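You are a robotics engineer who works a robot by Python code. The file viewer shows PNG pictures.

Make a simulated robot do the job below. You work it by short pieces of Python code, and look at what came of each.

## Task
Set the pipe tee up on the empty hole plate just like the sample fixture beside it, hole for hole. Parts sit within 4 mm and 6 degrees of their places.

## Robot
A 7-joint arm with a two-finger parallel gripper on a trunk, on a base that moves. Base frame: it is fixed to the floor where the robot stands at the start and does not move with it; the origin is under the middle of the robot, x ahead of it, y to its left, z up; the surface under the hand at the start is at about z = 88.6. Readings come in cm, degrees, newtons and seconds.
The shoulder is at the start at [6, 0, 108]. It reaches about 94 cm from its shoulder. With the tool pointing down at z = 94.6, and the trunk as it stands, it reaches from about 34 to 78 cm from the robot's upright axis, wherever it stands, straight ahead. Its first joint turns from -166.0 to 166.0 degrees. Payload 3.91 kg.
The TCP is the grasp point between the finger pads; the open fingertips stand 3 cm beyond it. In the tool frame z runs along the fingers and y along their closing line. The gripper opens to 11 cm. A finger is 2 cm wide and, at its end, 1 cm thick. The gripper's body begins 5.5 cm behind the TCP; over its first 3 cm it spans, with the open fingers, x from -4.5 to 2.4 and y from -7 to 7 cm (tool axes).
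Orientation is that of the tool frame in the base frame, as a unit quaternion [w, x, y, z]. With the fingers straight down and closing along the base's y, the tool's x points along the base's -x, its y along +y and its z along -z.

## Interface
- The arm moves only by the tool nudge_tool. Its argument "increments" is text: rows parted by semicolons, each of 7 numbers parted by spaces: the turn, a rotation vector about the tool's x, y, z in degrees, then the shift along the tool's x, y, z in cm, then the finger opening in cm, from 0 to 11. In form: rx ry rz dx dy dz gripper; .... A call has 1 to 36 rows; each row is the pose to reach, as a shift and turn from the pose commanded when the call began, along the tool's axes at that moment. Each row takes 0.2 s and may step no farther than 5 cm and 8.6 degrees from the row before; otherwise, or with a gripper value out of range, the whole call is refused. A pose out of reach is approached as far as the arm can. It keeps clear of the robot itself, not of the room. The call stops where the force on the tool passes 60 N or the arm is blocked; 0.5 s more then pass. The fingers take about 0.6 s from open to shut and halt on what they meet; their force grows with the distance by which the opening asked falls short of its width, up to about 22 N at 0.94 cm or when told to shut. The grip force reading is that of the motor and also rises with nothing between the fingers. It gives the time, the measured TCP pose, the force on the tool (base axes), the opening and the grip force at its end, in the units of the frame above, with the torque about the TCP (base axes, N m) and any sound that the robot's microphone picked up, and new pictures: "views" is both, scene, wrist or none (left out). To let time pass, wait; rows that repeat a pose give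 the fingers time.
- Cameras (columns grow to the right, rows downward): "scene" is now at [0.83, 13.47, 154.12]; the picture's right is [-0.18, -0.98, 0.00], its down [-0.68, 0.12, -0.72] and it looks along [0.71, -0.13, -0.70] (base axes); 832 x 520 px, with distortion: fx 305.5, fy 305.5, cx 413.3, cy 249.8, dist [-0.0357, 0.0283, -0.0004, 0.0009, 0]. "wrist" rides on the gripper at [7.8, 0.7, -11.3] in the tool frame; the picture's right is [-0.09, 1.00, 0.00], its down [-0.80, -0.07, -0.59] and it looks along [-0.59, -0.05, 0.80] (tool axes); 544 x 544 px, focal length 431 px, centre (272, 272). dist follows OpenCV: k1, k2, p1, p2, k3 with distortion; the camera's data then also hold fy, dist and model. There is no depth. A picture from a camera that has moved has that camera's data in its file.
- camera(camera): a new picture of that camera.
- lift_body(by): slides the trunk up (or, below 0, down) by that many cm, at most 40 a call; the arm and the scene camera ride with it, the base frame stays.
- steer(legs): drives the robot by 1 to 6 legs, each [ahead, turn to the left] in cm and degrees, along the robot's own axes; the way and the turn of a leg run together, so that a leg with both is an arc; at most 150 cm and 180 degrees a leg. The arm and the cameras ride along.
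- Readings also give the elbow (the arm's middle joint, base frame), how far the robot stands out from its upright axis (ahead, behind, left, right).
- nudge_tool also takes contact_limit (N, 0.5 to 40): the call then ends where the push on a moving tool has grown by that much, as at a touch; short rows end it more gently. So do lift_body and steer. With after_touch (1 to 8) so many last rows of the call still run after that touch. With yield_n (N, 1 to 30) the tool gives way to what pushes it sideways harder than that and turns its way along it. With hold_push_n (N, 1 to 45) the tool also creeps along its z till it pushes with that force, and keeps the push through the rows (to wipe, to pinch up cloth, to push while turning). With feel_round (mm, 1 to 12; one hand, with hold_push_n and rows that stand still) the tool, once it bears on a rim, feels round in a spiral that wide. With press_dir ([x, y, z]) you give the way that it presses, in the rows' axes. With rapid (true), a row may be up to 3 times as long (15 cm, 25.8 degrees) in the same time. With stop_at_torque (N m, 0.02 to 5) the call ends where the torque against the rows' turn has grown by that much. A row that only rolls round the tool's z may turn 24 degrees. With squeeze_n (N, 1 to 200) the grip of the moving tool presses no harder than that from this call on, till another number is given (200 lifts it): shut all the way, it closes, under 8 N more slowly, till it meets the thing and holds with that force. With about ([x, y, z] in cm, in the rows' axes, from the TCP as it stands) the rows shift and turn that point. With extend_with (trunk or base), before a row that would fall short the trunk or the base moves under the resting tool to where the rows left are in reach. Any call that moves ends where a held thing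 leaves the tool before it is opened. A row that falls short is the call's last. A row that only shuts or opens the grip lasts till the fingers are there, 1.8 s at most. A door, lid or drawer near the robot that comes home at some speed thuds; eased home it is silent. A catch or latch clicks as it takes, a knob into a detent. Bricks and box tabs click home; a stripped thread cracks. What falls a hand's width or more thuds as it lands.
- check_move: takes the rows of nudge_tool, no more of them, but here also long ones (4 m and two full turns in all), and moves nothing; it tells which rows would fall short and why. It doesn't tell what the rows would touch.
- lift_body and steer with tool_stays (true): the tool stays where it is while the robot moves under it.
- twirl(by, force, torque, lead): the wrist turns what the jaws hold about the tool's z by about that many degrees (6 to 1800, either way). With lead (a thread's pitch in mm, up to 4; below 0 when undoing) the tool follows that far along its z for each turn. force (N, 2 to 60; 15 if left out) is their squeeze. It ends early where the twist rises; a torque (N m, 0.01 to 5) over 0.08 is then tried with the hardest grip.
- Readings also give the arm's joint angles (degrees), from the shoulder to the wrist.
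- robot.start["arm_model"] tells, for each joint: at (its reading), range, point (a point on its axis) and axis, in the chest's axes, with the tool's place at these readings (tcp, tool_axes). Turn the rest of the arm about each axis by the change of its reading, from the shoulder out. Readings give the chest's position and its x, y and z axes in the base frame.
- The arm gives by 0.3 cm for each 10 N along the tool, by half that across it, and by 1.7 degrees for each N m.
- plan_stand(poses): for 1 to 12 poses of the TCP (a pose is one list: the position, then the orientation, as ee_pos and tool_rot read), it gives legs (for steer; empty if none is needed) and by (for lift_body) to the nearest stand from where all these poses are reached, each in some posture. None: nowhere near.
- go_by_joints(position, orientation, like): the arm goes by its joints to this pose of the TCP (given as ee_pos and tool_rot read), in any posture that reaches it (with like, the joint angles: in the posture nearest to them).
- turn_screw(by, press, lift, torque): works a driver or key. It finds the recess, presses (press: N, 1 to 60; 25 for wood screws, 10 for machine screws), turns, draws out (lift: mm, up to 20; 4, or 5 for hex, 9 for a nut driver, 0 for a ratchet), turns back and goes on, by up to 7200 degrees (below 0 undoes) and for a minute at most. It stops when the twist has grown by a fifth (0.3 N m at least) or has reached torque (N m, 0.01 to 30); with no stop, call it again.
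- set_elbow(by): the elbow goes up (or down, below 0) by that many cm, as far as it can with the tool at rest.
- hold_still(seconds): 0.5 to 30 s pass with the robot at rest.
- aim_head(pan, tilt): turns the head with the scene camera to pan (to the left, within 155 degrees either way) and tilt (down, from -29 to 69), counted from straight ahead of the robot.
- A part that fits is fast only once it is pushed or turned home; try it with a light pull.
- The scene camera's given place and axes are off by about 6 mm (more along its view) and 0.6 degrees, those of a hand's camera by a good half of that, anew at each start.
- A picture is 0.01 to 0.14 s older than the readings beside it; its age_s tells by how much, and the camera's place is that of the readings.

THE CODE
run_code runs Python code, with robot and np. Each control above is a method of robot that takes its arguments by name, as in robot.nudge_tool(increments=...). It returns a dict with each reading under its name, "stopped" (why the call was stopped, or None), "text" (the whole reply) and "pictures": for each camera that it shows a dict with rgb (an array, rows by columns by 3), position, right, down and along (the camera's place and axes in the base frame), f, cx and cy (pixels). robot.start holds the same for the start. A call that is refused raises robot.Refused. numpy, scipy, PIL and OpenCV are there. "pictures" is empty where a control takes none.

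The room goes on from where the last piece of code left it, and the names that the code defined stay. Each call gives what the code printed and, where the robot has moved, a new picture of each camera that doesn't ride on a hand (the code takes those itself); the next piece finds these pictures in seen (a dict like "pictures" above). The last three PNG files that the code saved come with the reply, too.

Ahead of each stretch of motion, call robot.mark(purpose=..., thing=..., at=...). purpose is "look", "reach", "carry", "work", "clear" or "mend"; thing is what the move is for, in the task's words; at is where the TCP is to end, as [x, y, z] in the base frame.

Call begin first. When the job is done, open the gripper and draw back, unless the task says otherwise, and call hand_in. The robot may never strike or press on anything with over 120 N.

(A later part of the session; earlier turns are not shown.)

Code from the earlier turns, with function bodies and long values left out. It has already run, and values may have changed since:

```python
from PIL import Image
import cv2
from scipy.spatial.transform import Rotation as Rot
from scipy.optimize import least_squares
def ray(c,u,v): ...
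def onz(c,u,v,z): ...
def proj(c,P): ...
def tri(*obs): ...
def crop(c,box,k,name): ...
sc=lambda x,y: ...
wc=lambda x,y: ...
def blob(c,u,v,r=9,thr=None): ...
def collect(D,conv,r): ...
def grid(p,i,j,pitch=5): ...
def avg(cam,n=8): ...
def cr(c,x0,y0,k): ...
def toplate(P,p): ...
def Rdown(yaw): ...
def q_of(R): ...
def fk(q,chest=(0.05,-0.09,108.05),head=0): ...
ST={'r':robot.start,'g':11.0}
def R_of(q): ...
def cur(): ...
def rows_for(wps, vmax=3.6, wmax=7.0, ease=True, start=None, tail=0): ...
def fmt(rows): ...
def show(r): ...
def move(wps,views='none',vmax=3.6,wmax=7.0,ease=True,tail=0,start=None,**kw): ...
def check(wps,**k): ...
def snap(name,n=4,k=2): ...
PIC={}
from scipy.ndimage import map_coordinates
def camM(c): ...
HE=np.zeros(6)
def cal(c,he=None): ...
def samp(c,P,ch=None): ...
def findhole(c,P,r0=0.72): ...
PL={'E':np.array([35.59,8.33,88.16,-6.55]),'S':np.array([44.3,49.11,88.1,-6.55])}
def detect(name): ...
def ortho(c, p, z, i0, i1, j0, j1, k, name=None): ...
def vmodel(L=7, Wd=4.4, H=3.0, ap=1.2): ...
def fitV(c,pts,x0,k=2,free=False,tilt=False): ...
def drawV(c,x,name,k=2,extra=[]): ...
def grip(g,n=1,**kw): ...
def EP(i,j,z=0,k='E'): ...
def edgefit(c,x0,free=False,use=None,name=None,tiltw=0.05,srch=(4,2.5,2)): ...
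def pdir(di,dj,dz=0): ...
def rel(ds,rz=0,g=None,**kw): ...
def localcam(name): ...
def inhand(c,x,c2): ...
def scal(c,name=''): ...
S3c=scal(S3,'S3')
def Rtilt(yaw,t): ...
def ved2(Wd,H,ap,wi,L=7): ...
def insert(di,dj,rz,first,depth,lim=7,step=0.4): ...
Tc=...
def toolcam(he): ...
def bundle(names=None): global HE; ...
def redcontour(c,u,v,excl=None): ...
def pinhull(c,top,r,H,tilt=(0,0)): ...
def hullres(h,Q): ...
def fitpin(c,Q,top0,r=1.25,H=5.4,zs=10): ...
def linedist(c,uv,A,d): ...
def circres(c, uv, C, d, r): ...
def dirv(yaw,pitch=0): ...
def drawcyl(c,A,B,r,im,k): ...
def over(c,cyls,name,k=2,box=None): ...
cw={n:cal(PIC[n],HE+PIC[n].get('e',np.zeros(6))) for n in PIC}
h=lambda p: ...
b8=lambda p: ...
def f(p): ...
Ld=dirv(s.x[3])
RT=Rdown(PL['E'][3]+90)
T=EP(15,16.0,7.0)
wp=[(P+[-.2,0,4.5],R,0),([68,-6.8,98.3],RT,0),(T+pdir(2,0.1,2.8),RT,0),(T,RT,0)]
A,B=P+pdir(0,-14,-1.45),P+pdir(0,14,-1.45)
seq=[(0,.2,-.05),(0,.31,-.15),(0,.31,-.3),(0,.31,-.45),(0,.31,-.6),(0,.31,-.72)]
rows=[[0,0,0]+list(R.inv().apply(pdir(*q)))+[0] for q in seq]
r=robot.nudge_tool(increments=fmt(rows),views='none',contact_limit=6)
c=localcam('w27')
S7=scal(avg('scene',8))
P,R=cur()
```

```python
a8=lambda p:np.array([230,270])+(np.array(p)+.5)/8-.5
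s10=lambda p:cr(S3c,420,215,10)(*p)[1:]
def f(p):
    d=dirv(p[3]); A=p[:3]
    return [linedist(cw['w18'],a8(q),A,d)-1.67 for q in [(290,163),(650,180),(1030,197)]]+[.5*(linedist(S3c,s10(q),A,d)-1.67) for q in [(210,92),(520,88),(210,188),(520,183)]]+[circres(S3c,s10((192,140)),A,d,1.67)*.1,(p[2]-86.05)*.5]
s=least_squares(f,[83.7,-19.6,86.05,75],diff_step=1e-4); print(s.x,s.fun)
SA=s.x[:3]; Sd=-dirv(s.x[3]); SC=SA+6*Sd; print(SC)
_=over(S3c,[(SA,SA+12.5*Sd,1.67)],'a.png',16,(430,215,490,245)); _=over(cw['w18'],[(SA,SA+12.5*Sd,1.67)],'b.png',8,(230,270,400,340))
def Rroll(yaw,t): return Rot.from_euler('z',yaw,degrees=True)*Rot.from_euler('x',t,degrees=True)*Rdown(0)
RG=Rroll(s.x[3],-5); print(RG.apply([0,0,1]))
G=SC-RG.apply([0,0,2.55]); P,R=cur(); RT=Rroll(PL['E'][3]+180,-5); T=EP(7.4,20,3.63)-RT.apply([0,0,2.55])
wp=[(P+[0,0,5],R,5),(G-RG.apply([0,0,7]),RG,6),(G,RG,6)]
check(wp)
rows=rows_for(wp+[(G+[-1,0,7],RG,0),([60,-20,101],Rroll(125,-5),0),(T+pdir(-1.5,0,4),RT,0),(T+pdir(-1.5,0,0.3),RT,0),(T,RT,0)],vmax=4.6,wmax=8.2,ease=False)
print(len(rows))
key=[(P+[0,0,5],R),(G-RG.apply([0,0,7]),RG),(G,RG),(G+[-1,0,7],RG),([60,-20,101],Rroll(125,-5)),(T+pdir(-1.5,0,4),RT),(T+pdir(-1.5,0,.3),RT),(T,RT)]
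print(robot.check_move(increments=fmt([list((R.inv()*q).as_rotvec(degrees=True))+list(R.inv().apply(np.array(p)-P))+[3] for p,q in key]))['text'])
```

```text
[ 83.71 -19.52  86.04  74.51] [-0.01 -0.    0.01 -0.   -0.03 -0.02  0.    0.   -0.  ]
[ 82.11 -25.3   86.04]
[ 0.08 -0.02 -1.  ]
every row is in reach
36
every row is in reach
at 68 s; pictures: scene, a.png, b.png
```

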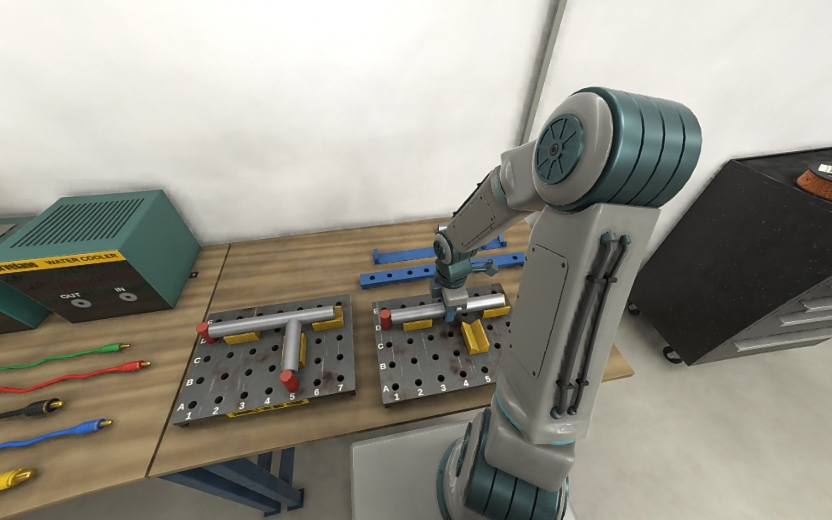

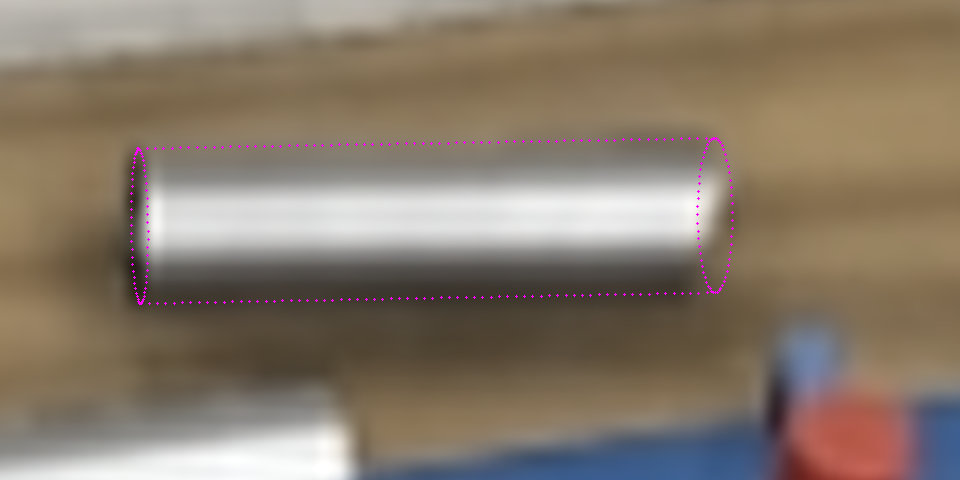

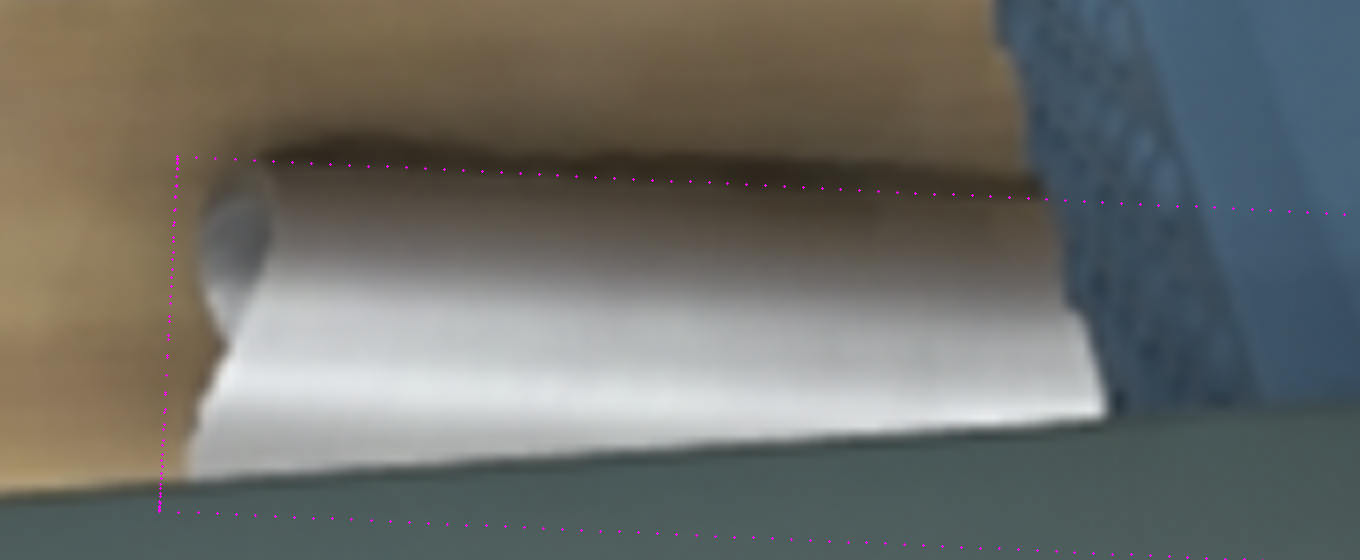

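```python
P,R=cur()
robot.mark(purpose='clear',thing='long pipe',at=list(P+[0,0,4.5]))
r=grip(5.0)
pre=G-RG.apply([0,0,6.0])
wp=[(P+[0,0,4.3],R,5.0),([60,-14,99.5],Rroll(80,-2),5.5),(pre+[-3,.8,3],RG,5.5),(pre,RG,5.5)]
check(wp)
robot.mark(purpose='reach',thing='short pipe (branch)',at=list(pre))
r=move(wp,vmax=3.3)
snap('w28'); c=cal(PIC['w28']); _=over(c,[(SA,SA+12.3*Sd,1.67)],'a.png')
```

```text
{'stopped': None, 'clock': 68.4, 'ee_pos': [48.42, -8.11, 93.46], 'force': [0.3, 1.1, 0.0], 'moment': [-0.02, 0.01, -0.03], 'grip_width': 4.97, 'finger_force': 0.1, 'joint angles': [32.7, 21.2, 31.7, 132.9, -22.3, 30.6, -73.2], 'chest position': [7.37, -0.39, 107.89]} rpy [-0.17  0.15 83.35]
every row is in reach
{'stopped': None, 'clock': 72.1, 'ee_pos': [81.35, -25.08, 94.37], 'force': [0.6, 0.3, 0.2], 'moment': [0.0, 0.01, 0.01], 'grip_width': 5.44, 'finger_force': 0.1, 'joint angles': [21.4, 65.5, 24.9, 42.9, -23.6, 70.3, -85.4], 'chest position': [7.39, -0.39, 107.89]} rpy [-4.66 -0.05 74.71]
at 72 s; pictures: scene, w28.png, a.png
```

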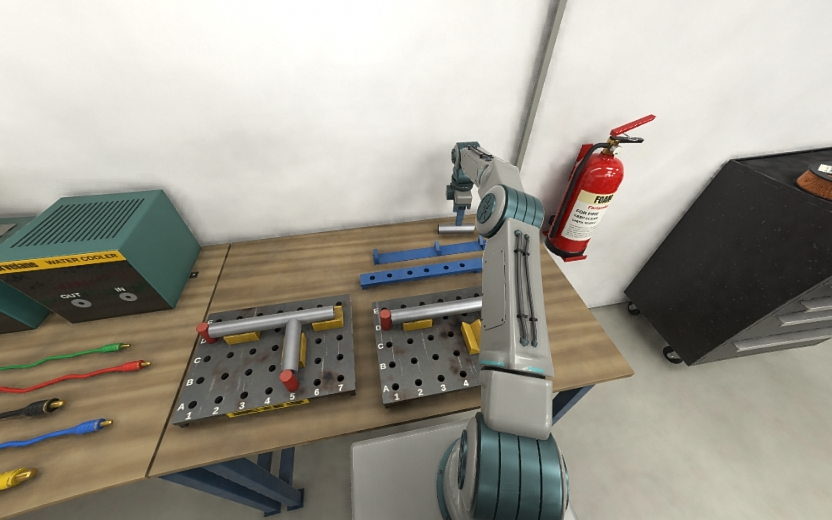

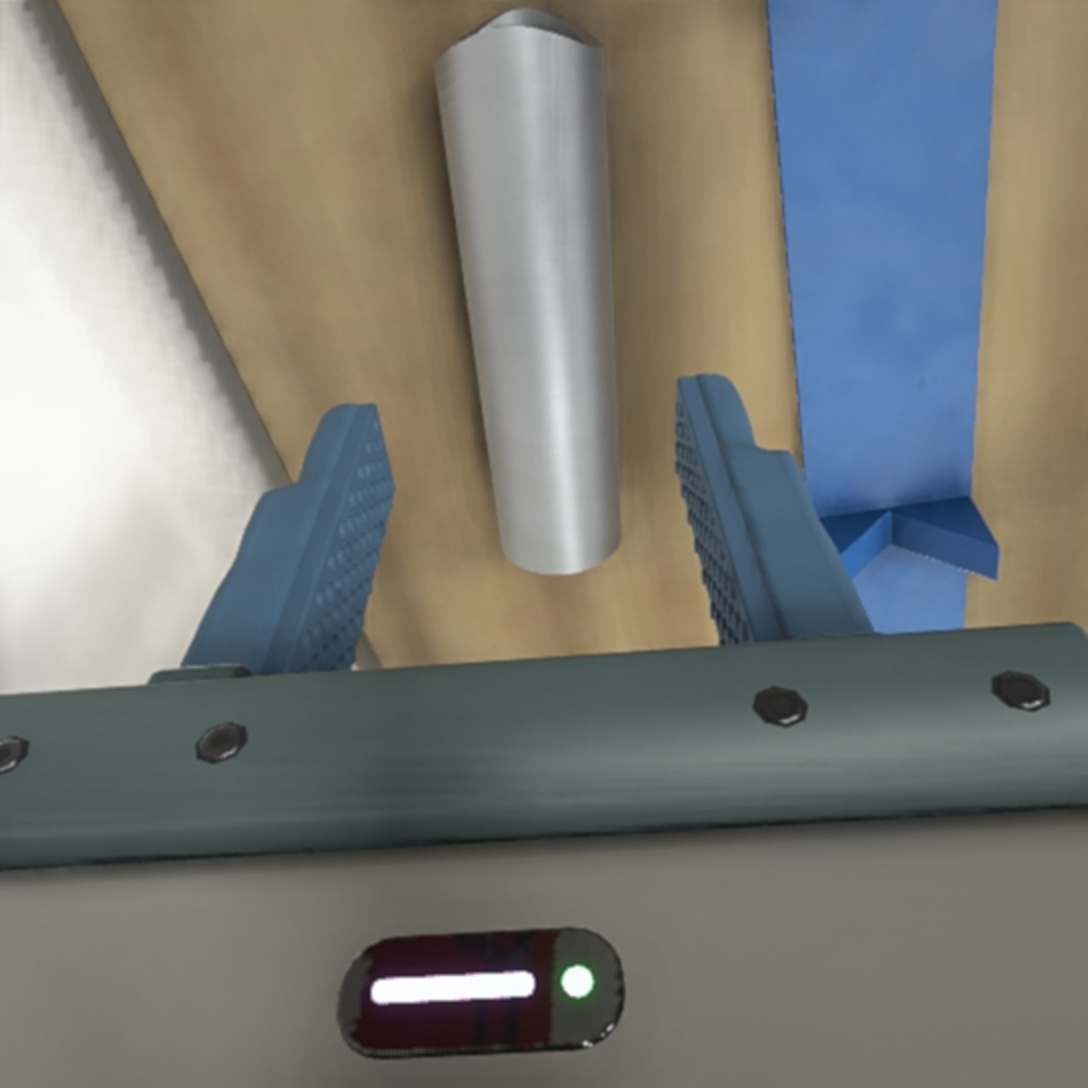

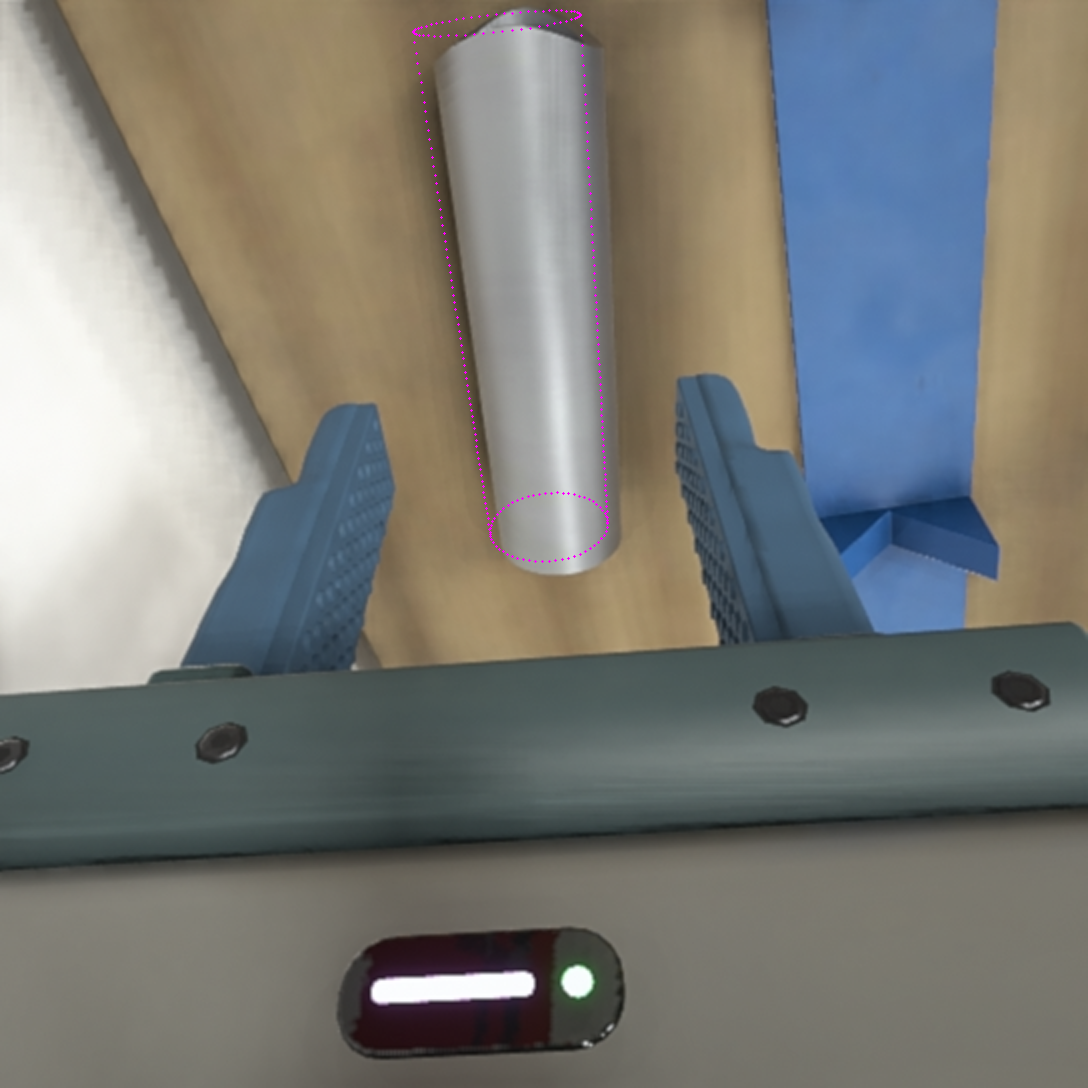

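```python
def silpts(c,A,B,r,sr=3,n=14,t0=.05,t1=.95):
    im=cv2.GaussianBlur(c['rgb'].astype(np.float32),(0,0),0.6)
    d=(B-A)/np.linalg.norm(B-A); w=c['position']-A; w=w-d*(w@d); D=np.linalg.norm(w); w/=D; u=np.cross(d,w); ca=r/D; out=[]
    for s in(1,-1):
        q=proj(c,A+np.outer(np.linspace(t0,t1,n),B-A)+r*(w*ca+s*u*np.sqrt(1-ca*ca))); t=q[-1]-q[0]; t/=np.linalg.norm(t); nr=np.array([-t[1],t[0]])
        for p in q:
            ss=np.arange(-sr,sr+.01,.1); Q=p+ss[:,None]*nr
            V=np.stack([map_coordinates(im[...,ch],[Q[:,1],Q[:,0]],order=3,prefilter=False,mode='nearest') for ch in range(3)],1)
            g=np.linalg.norm(np.gradient(V,axis=0),axis=1); j=g.argmax()
            if 1<j<len(ss)-2: out.append(Q[j])
    return out
c=cal(PIC['w28'])
sp=[h(q) for q in [(437,80),(604,70),(502,540),(621,530),(470,310),(613,310)]]
def f(p,sp):
    d=dirv(p[3]); A=p[:3]
    return [linedist(c,q,A,d)-1.67 for q in sp]+[circres(c,h((562,574.5)),A,d,1.67)*.05]+[.5*(linedist(cw['w18'],a8(q),A,d)-1.67) for q in [(290,163),(650,180),(1030,197)]]
s=least_squares(f,[83.4,-19,86.2,75],diff_step=1e-4,args=(sp,)); print(s.x,s.fun)
sp=silpts(c,s.x[:3],s.x[:3]-11.5*dirv(s.x[3]),1.67,2)
s=least_squares(f,s.x,diff_step=1e-4,args=(sp,),loss='soft_l1',f_scale=.02); print(s.x,np.std(s.fun),s.fun[-4:])
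SA=s.x[:3]; Sd=-dirv(s.x[3]); SYAW=s.x[3]
crop(c,(205,0,315,50),14,'a.png')
print([onz(*cr(c,0,0,2)(*p),84.5) for p in((60,0),(290,480))])
```

```text
[ 83.33 -19.35  86.55  74.36] [-0.01 -0.01 -0.01 -0.02 -0.02 -0.01  0.   -0.02 -0.01  0.  ]
[ 83.33 -19.43  86.66  74.27] 0.008991172914575013 [0.   0.02 0.03 0.04]
[array([ 89.54, -34.97,  84.5 ]), array([ 91.12, -22.42,  84.5 ])]
at 72 s; pictures: a.png
```

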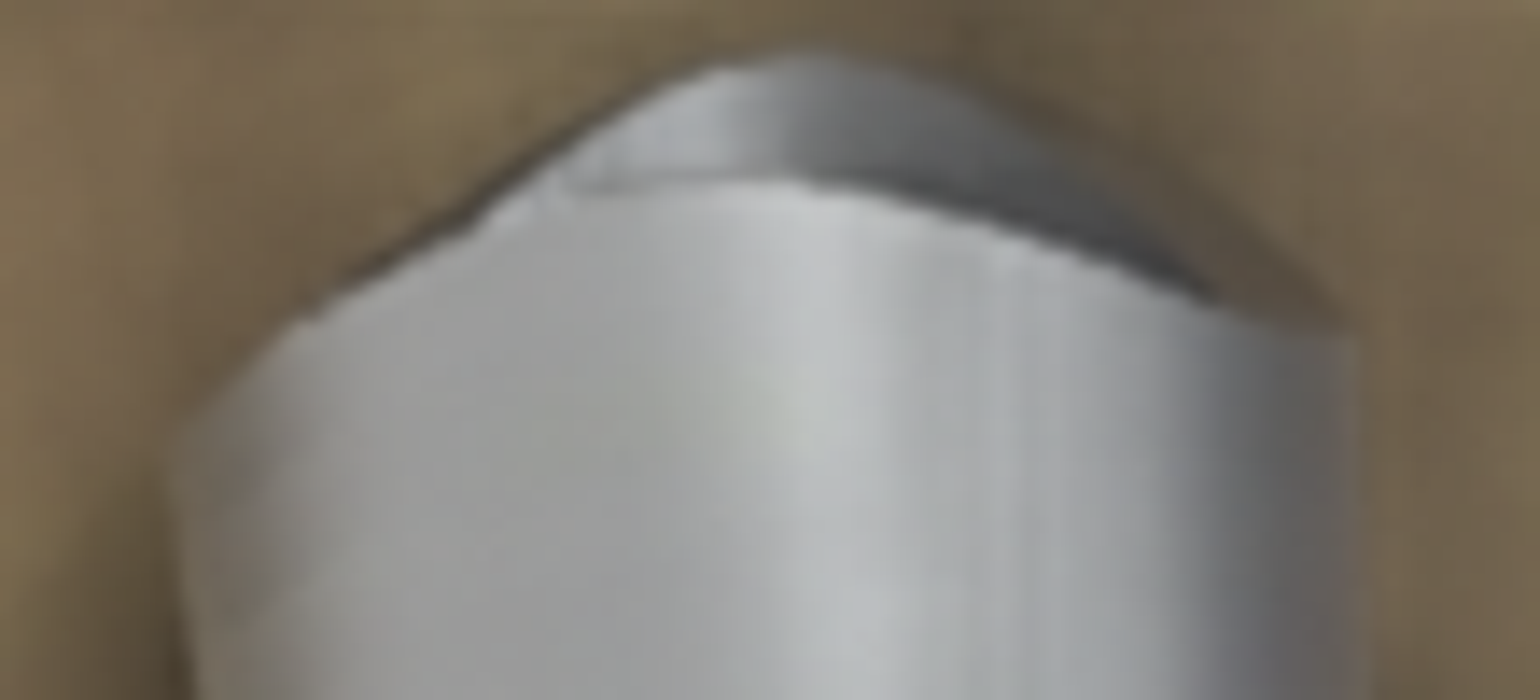

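```python
def cope(A,d,L0,dep,roll,r,ph=np.linspace(0,2*np.pi,361)):
    # ph from the upper horn; roll about d (right-handed)
    e1=np.array([0,0,1.])-d*d[2]; e1/=np.linalg.norm(e1); e2=np.cross(d,e1); a=ph+np.radians(roll)
    L=L0+dep*(1.67-np.sqrt(1.67**2-(1.33*np.cos(ph))**2))/.66
    return A+np.outer(L,d)+r*(np.outer(np.cos(a),e1)+np.outer(np.sin(a),e2))
a14=lambda p:np.array([205,0])+(np.array(p)+.5)/14-.5
top=[a14(p) for p in [(175,440),(300,325),(400,265),(470,228),(660,188),(780,182),(900,202),(1020,240),(1130,275),(1215,305),(1350,335)]]
bot=[a14(p) for p in [(560,160),(640,105),(730,66),(820,50),(900,65),(980,100)]]
def curv(c,P,pts):
    q=proj(c,P); return [np.linalg.norm(q-p,axis=1).min() for p in pts]
pt_=np.linspace(-1.7,1.7,1500)
def f(p): return curv(c,cope(SA,Sd,*p,1.67,pt_),top)+curv(c,cope(SA,Sd,*p,1.33,pt_+np.pi),bot)
s=least_squares(f,[11.7,.66,2],diff_step=1e-3,loss='soft_l1',f_scale=.3); print(s.x,s.fun); CP=s.x
s2=least_squares(lambda p:f(p)[:len(top)],[11.7,.66,2],diff_step=1e-3,loss='soft_l1',f_scale=.3); print(s2.x,s2.fun)
def overpts(c,Ps,name,k,box):
    im=cv2.resize(c['rgb'],None,fx=k,fy=k,interpolation=cv2.INTER_CUBIC)
    for q in (proj(c,np.vstack(Ps))+.5)*k-.5:
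        if abs(q).max()<2e4: cv2.circle(im,(int(round(q[0])),int(round(q[1]))),1,(255,0,255),-1)
    o=Image.fromarray(im).crop([int(b*k) for b in box])
    if name:o.save(name)
    return o
ph=np.linspace(0,2*np.pi,90)
overpts(c,[cope(SA,Sd,*CP,1.67,ph),cope(SA,Sd,*CP,1.33,ph)],'a.png',10,(205,0,315,50))
overpts(cw['w18'],[cope(SA,Sd,*CP,1.67,ph),cope(SA,Sd,*CP,1.33,ph)],'b.png',10,(235,280,300,335))
A=EP(1.45,20,3.63,'S'); d=pdir(1,0); PP=[cope(A,d,CP[0],CP[1],0,1.67,ph),cope(A,d,0,0,0,1.67,ph)]
o=Image.new('RGB',(1800,600))
for i,a in enumerate([overpts(cw['w1'],PP,None,8,(275,35,350,110)),overpts(cw['w1'],PP,None,8,(235,195,310,270)),overpts(cw['w2'],PP,None,8,(345,50,420,125))]): o.paste(a,(600*i,0))
o.save('c.png')
```

```text
[11.74  0.7  -0.47] [0.08 0.33 0.07 0.01 0.78 0.21 0.03 0.05 0.46 0.72 0.41 0.22 0.03 0.19
 0.08 0.08 0.13]
[11.76  0.68 -0.52] [0.17 0.24 0.04 0.09 0.62 0.07 0.09 0.03 0.35 0.52 0.48]
at 72 s; pictures: a.png, b.png, c.png
```

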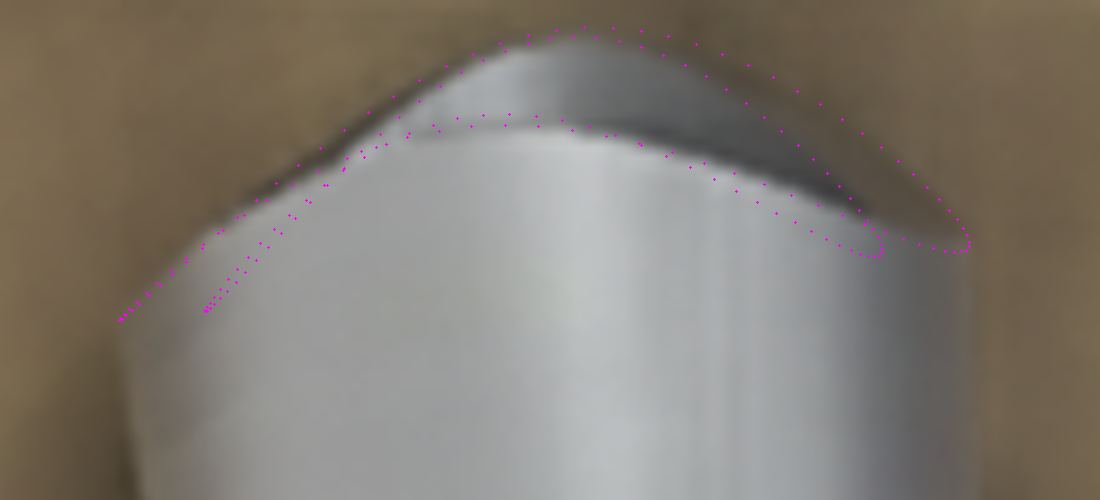

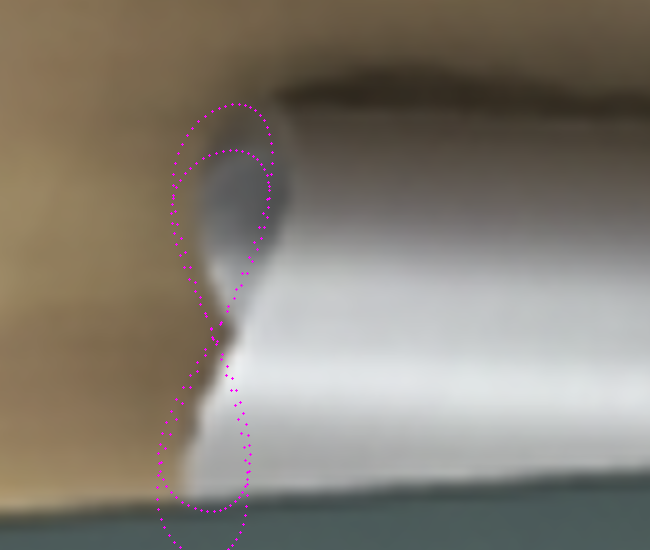

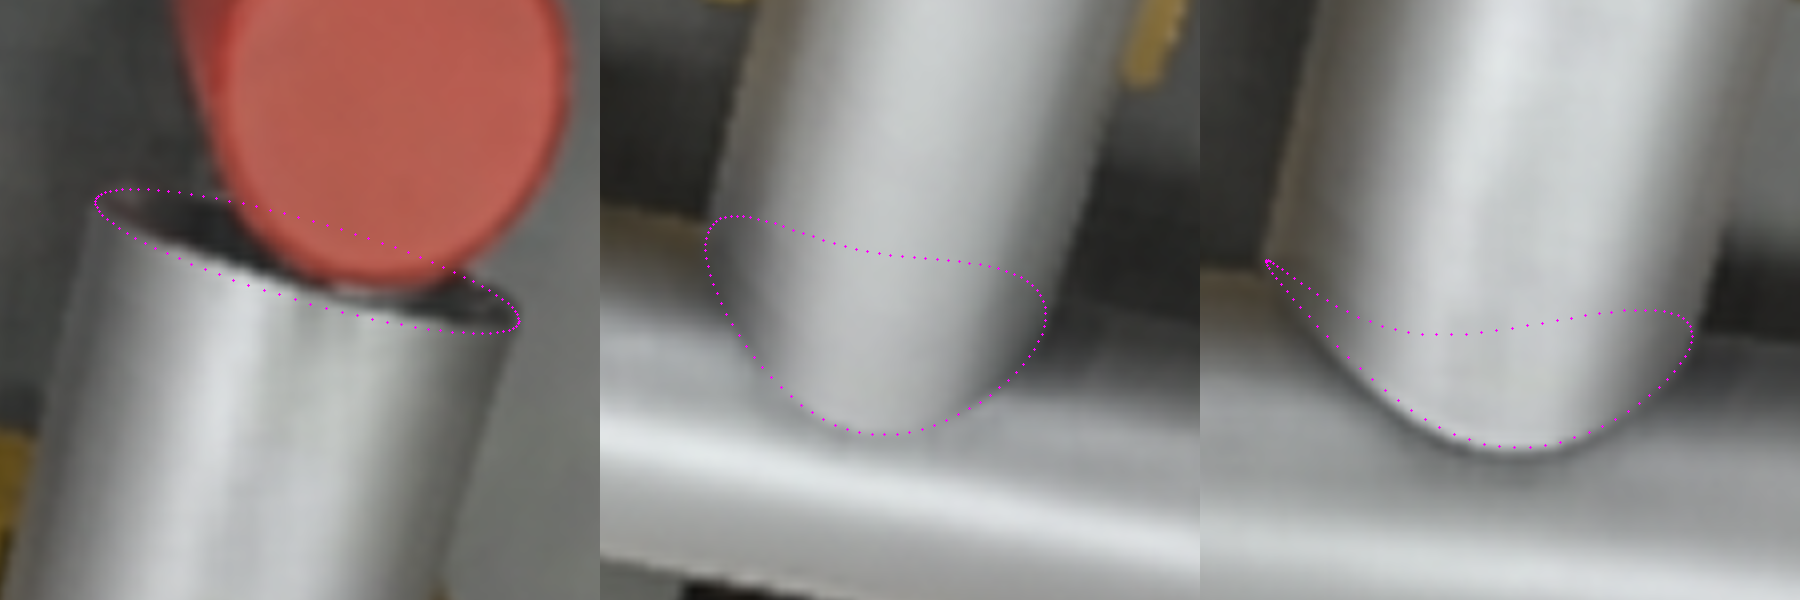

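```python
SC=SA+6.0*Sd; SC[2]=86.6
RG=Rroll(SYAW,-4); G=SC-RG.apply([0,0,2.53]); print(G)
robot.mark(purpose='reach',thing='short pipe (branch)',at=list(G))
wp=[(G-RG.apply([0,0,2.6]),RG,5.0),(G,RG,4.6)]
r=move(wp,vmax=1.5)
snap('w29'); c=cal(PIC['w29'])
def fitaxis(c,A,d,L=11.5,sr=(6,3,2),t0=.12,pitch=False):
    yaw=np.degrees(np.arctan2(d[1],d[0])); p=np.array([0,0,yaw,np.degrees(np.arcsin(d[2]))]); n=np.cross([0,0,1],d); M=A+6*d; p3=p[3]
    mk=lambda p:(M+n*p[0]+[0,0,p[1]],dirv(p[2],p[3]))
    for s_ in sr:
        C,dd=mk(p); sp=silpts(c,C-6*dd,C+(L-6)*dd,1.67,s_,24,t0,.97)
        s=least_squares(lambda p:np.r_[[linedist(c,q,*mk(p))-1.67 for q in sp],(p[3]-p3)*(.002 if pitch else 5)],p,loss='cauchy',f_scale=.015); p=s.x
    C,dd=mk(p); print('axis',C,p,'n',len(sp),'med',round(np.median(abs(s.fun)),3)); return C-6*dd,dd
A,d=fitaxis(c,SA,Sd); print('in tool',c['Rt'].inv().apply(A+6*d-c['tcp']),c['Rt'].inv().apply(d))
_=over(c,[(A,A+11.74*d,1.67)],'w29.png')
```

```text
[ 81.53 -25.16  89.12]
{'stopped': None, 'clock': 73.8, 'ee_pos': [81.68, -25.23, 88.96], 'force': [0.2, -0.6, 0.2], 'moment': [0.0, -0.02, 0.01], 'grip_width': 4.62, 'finger_force': 0.1, 'joint angles': [20.9, 70.1, 23.9, 42.0, -24.0, 67.0, -85.2], 'chest position': [7.38, -0.4, 107.89]} rpy [-4.08 -0.07 74.22]
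axis [ 81.74 -25.22  86.57] [   0.04   -0.08 -105.68   -0.  ] n 48 med 0.004
in tool [-0.02  0.11  2.39] [ 1.  0. -0.]
at 74 s; pictures: scene, w29.png
```

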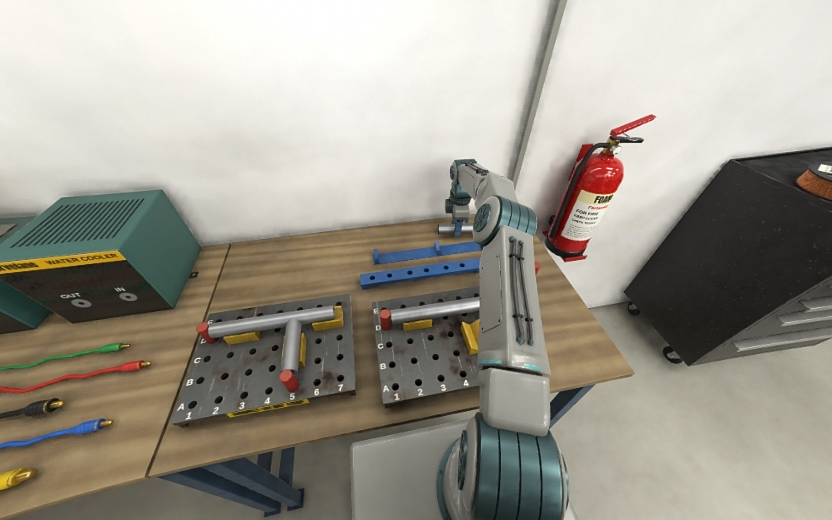

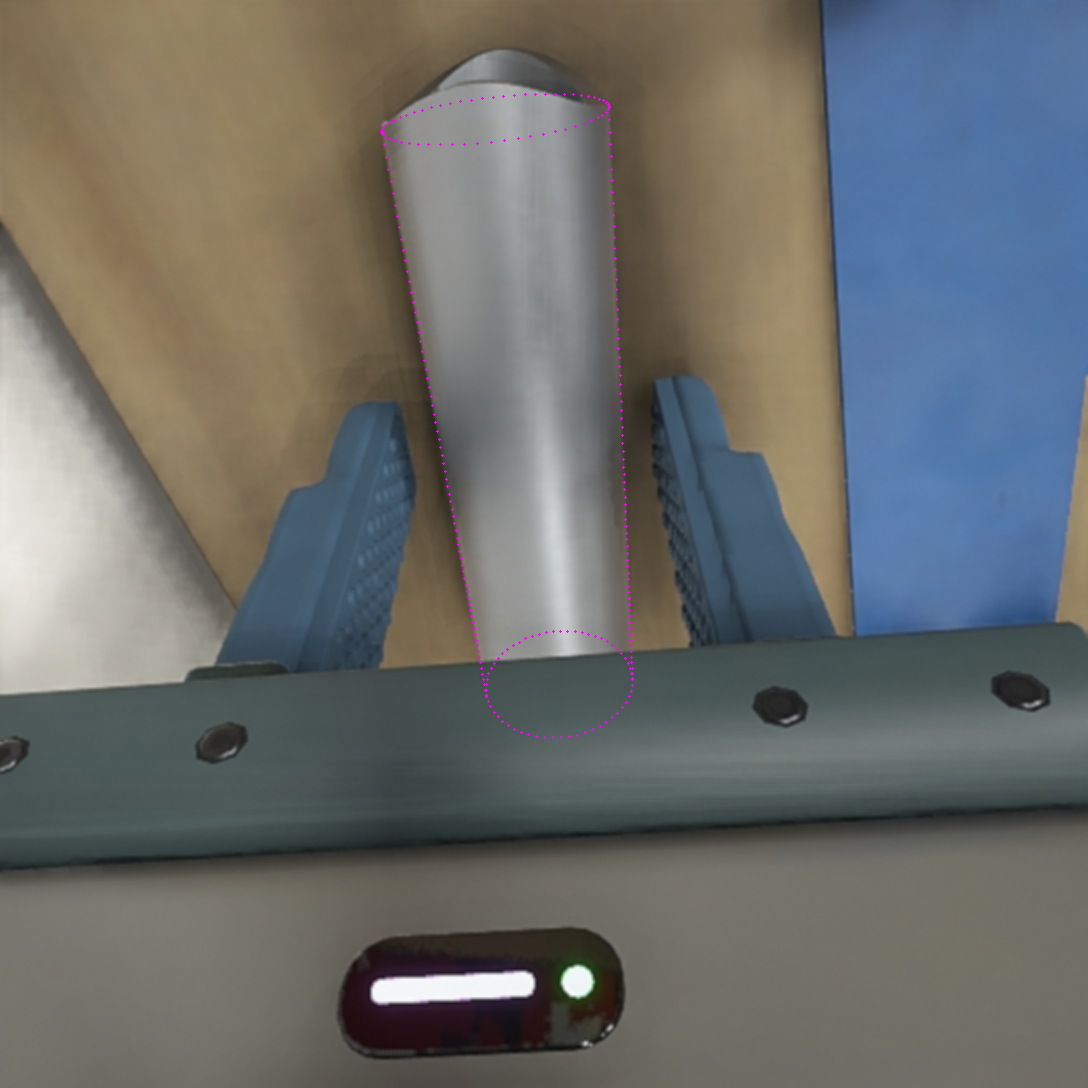

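```python
def intool(c,P): return c['Rt'].inv().apply(P-c['position'])+Tc+HE[:3]
off=intool(c,A+6*d); print('short',off)
c24=cal(PIC['w24']); A2,d2=fitaxis(c24,c24['tcp']+[0,0,-1.45]+6*Ld,-Ld,L=13,t0=.25); print('long held',intool(c24,A2+6*d2))
```

```text
short [-0.04  0.04  2.44]
axis [75.8  -5.83 87.75] [  0.09   0.23 -96.73  -0.  ] n 47 med 0.004
long held [-0.05 -0.02  1.26]
at 74 s; pictures: none, as the robot has not moved
```

```python
r=robot.nudge_tool(increments='0 0 0 0 0.05 0 3.9; 0 0 0 0 0.05 0 0',views='none'); ST['r']=r; ST['g']=0; show(r)
snap('w30'); c=cal(PIC['w30'])
A,d=fitaxis(c,A,d); print(intool(c,A+6*d))
overpts(c,[cope(A,d,CP[0],CP[1],0,1.67,ph),cope(A,d,CP[0],CP[1],0,1.33,ph)],'a.png',10,(180,15,320,85))
```

```text
{'stopped': None, 'clock': 74.8, 'ee_pos': [81.55, -25.13, 89.15], 'force': [-0.5, -0.4, 0.2], 'moment': [0.0, 0.02, 0.01], 'grip_width': 3.32, 'finger_force': 22.1, 'joint angles': [20.9, 70.2, 23.9, 41.9, -23.9, 67.2, -85.2], 'chest position': [7.39, -0.4, 107.89]} rpy [-4.08 -0.07 74.22]
axis [ 81.82 -25.24  86.48] [   0.08   -0.09 -105.72   -0.  ] n 48 med 0.004
[-0.06 -0.01  2.5 ]
at 75 s; pictures: scene, w30.png, a.png
```

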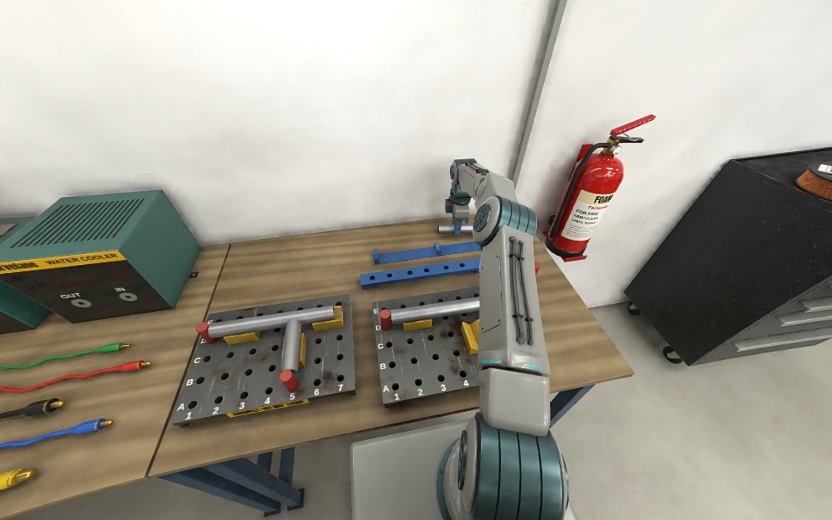

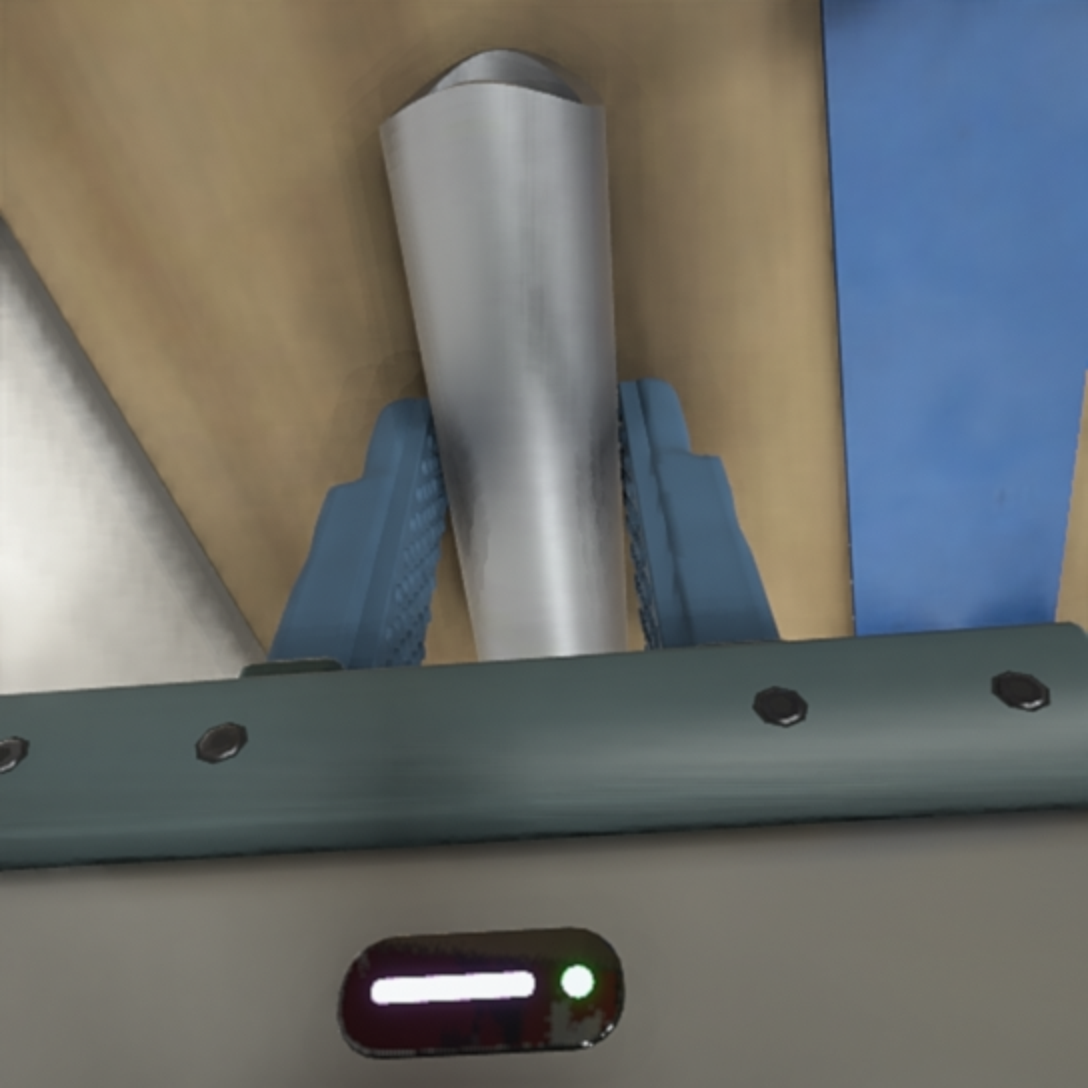

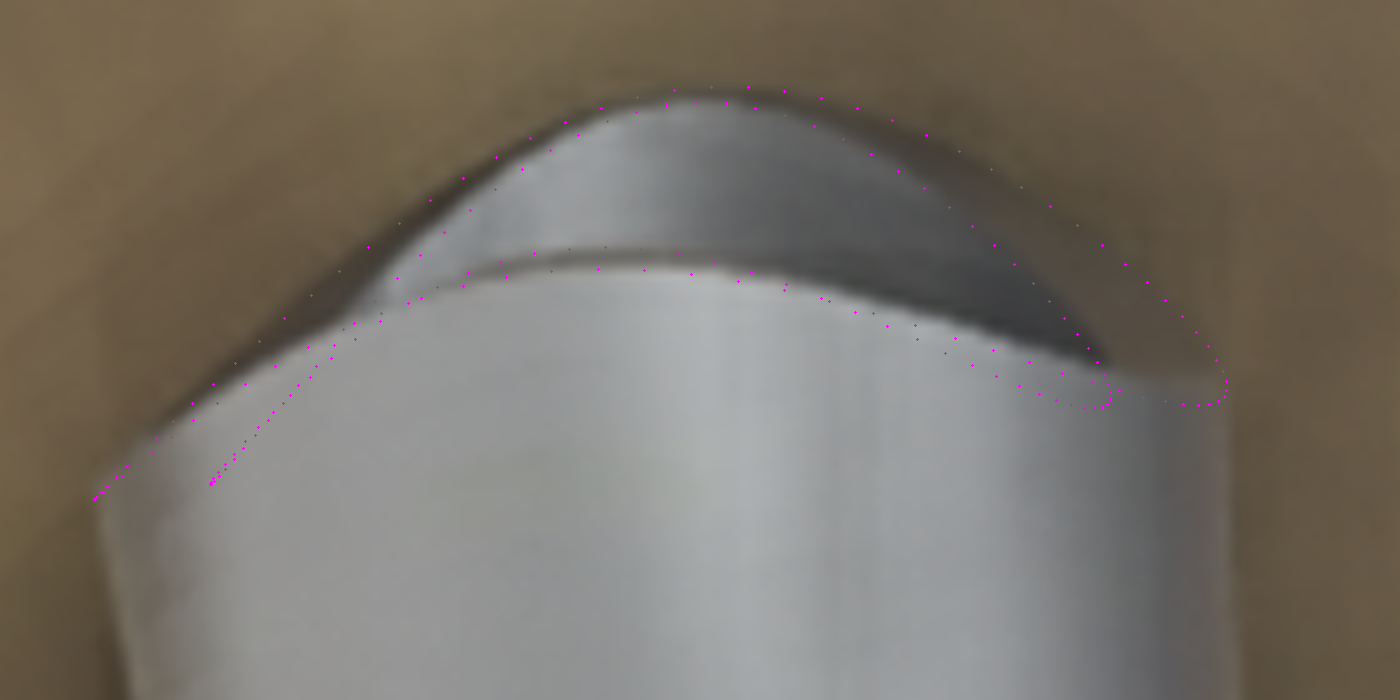

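```python
P,R=cur(); RT=Rroll(PL['E'][3]+180,-4); T=EP(6.2,20,5.0)-RT.apply([0,0,2.55])
wp=[(P+[-.6,0.1,4.5],R,0),([74,-23,99.5],Rroll(84,-4),0),([56,-17.5,101],Rroll(130,-4),0),(T+pdir(1.2,0,4.2),Rroll(170,-4),0),(T,RT,0)]
print(len(rows_for(wp,3.0,6.5))); check(wp,vmax=3.0,wmax=6.5)
Ac,dc=c['Rt'].inv().apply(A-c['position']),c['Rt'].inv().apply(d)
robot.mark(purpose='carry',thing='short pipe (branch) onto the B5-C5 block',at=list(T))
r=move(wp,vmax=3.0,wmax=6.5); print(r['text'])
snap('w31')
```

```text
22
every row is in reach
{'stopped': None, 'clock': 79.7, 'ee_pos': [39.21, -11.89, 95.77], 'force': [-0.3, 0.2, -3.1], 'moment': [-0.01, -0.01, 0.02], 'grip_width': 3.32, 'finger_force': 21.8, 'joint angles': [89.3, 26.0, 79.5, 144.8, -37.9, 36.9, -158.7], 'chest position': [7.39, -0.55, 108.0]} rpy [ -3.81   0.35 173.34]
clock: 79.7
ee_pos: [39.21, -11.89, 95.77]
tool_rot: [-0.033, 0.998, -0.058, 0.005]
force: [-0.3, 0.2, -3.1]
moment: [-0.01, -0.01, 0.02]
grip_width: 3.32
finger_force: 21.8
joint angles: [89.3, 26.0, 79.5, 144.8, -37.9, 36.9, -158.7]
elbow: [15.33, -18.46, 141.75]
joints allow a turn about the tool's z of: [360.0, -50.0]
trunk travel left (down, up): [-52.4, 8.6]
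robot x, y, heading: [7.43, -0.42, -6.6]
stands out: [43.1, 25.8, 25.8, 25.8]
chest position: [7.39, -0.55, 108.0]
chest axes: [[0.9934, -0.1151, -0.0001], [0.1151, 0.9934, -0.0001], [0.0001, 0.0001, 1.0]]
head pan, tilt: [-10.3, 44.1]
at 80 s; pictures: scene, w31.png
```

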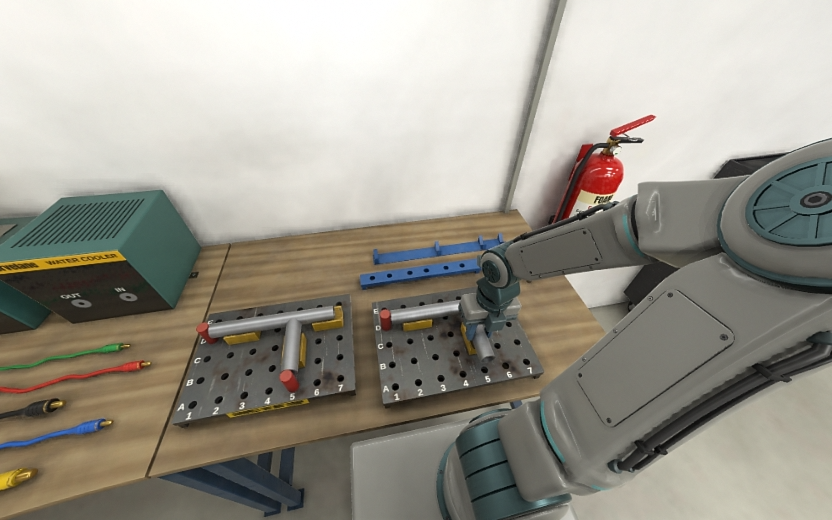

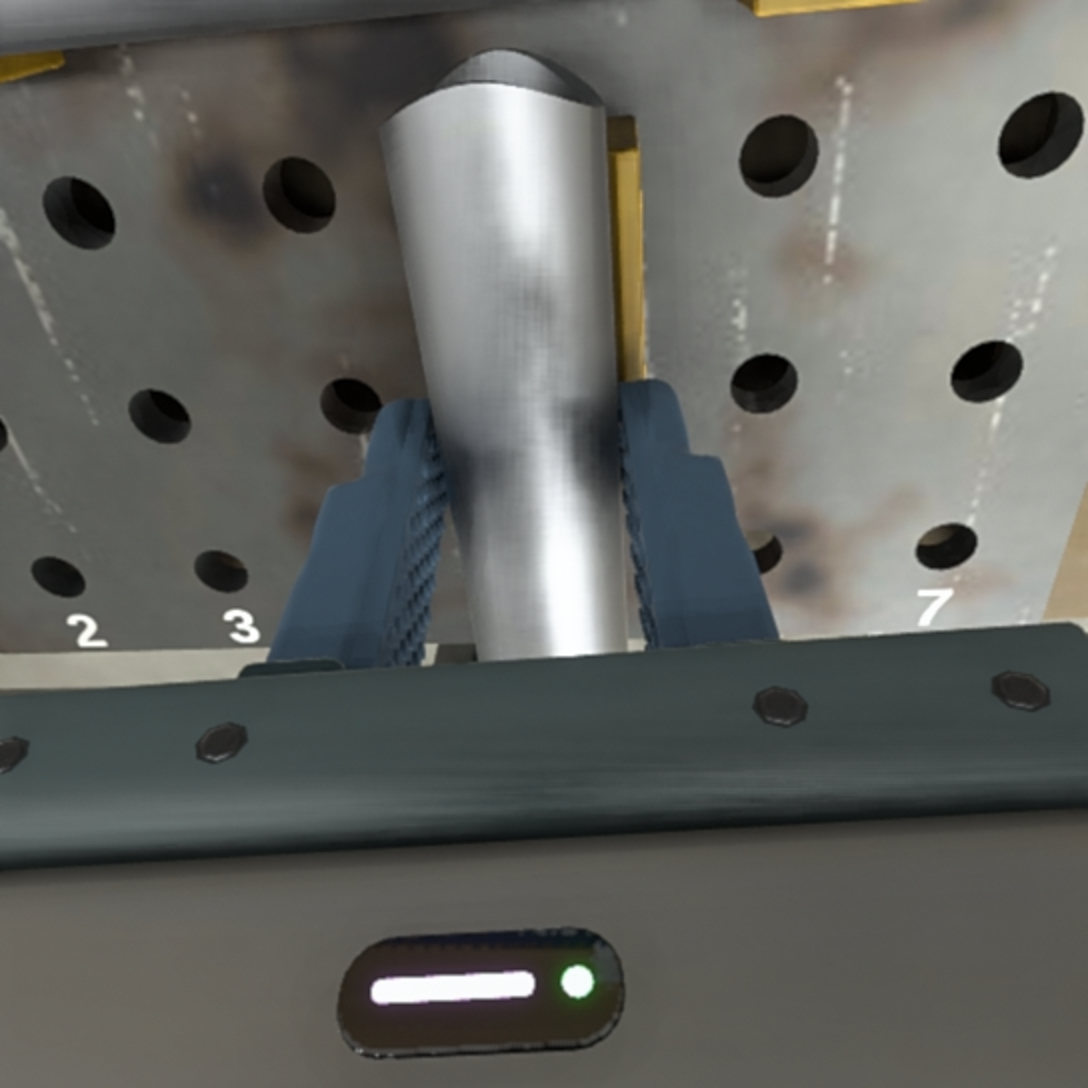

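```python
detect('w31'); bundle(); c=localcam('w31')
A=c['position']+c['Rt'].apply(Ac); d=c['Rt'].apply(dc)
print('from hand: plain end',toplate(A,PL['E']),'notch',toplate(A+11.78*d,PL['E']))
A1,d1=fitaxis(c,A,d,sr=(2,2),t0=.55); print('fit: plain end',toplate(A1,PL['E']),'notch',toplate(A1+11.78*d1,PL['E']))
overpts(c,[cope(A,d,CP[0],CP[1],0,1.67,ph),cope(A,d,CP[0],CP[1],0,1.33,ph),np.array([EP(13.33,j,3.63) for j in np.arange(10,25,.2)])],'a.png',6,(100,0,340,100))
S8=scal(avg('scene',8)); _=over(S8,[(EP(15,1.3,3.63),EP(15,29.3,3.63),1.67),(A,A+11.78*d,1.67)],'b.png',8,(370,280,550,400))
```

```text
w31 11 holes r 0.7634486222025956
HE [ 0.28  0.24 -0.2  -0.01  0.2   0.23] E [35.32  8.74 88.4  -6.63] S [44.07 49.5  88.4  -6.62] rms 0.36
w31 11 holes r 0.7642482657643253
local [-0.04 -0.   -0.03 -0.06  0.02  0.05] rms 0.29211395309101884
from hand: plain end [ 0.29 19.95  4.83] notch [12.07 19.96  4.92]
axis [ 39.26 -11.81  93.26] [-0.01 -0.01 -6.71  0.45] n 44 med 0.003
fit: plain end [ 0.29 19.95  4.82] notch [12.07 19.97  4.91]
 57 [-0.33 -0.04  0.5  -0.27  0.37  0.19] 0.5702297767013464
at 80 s; pictures: a.png, b.png
```

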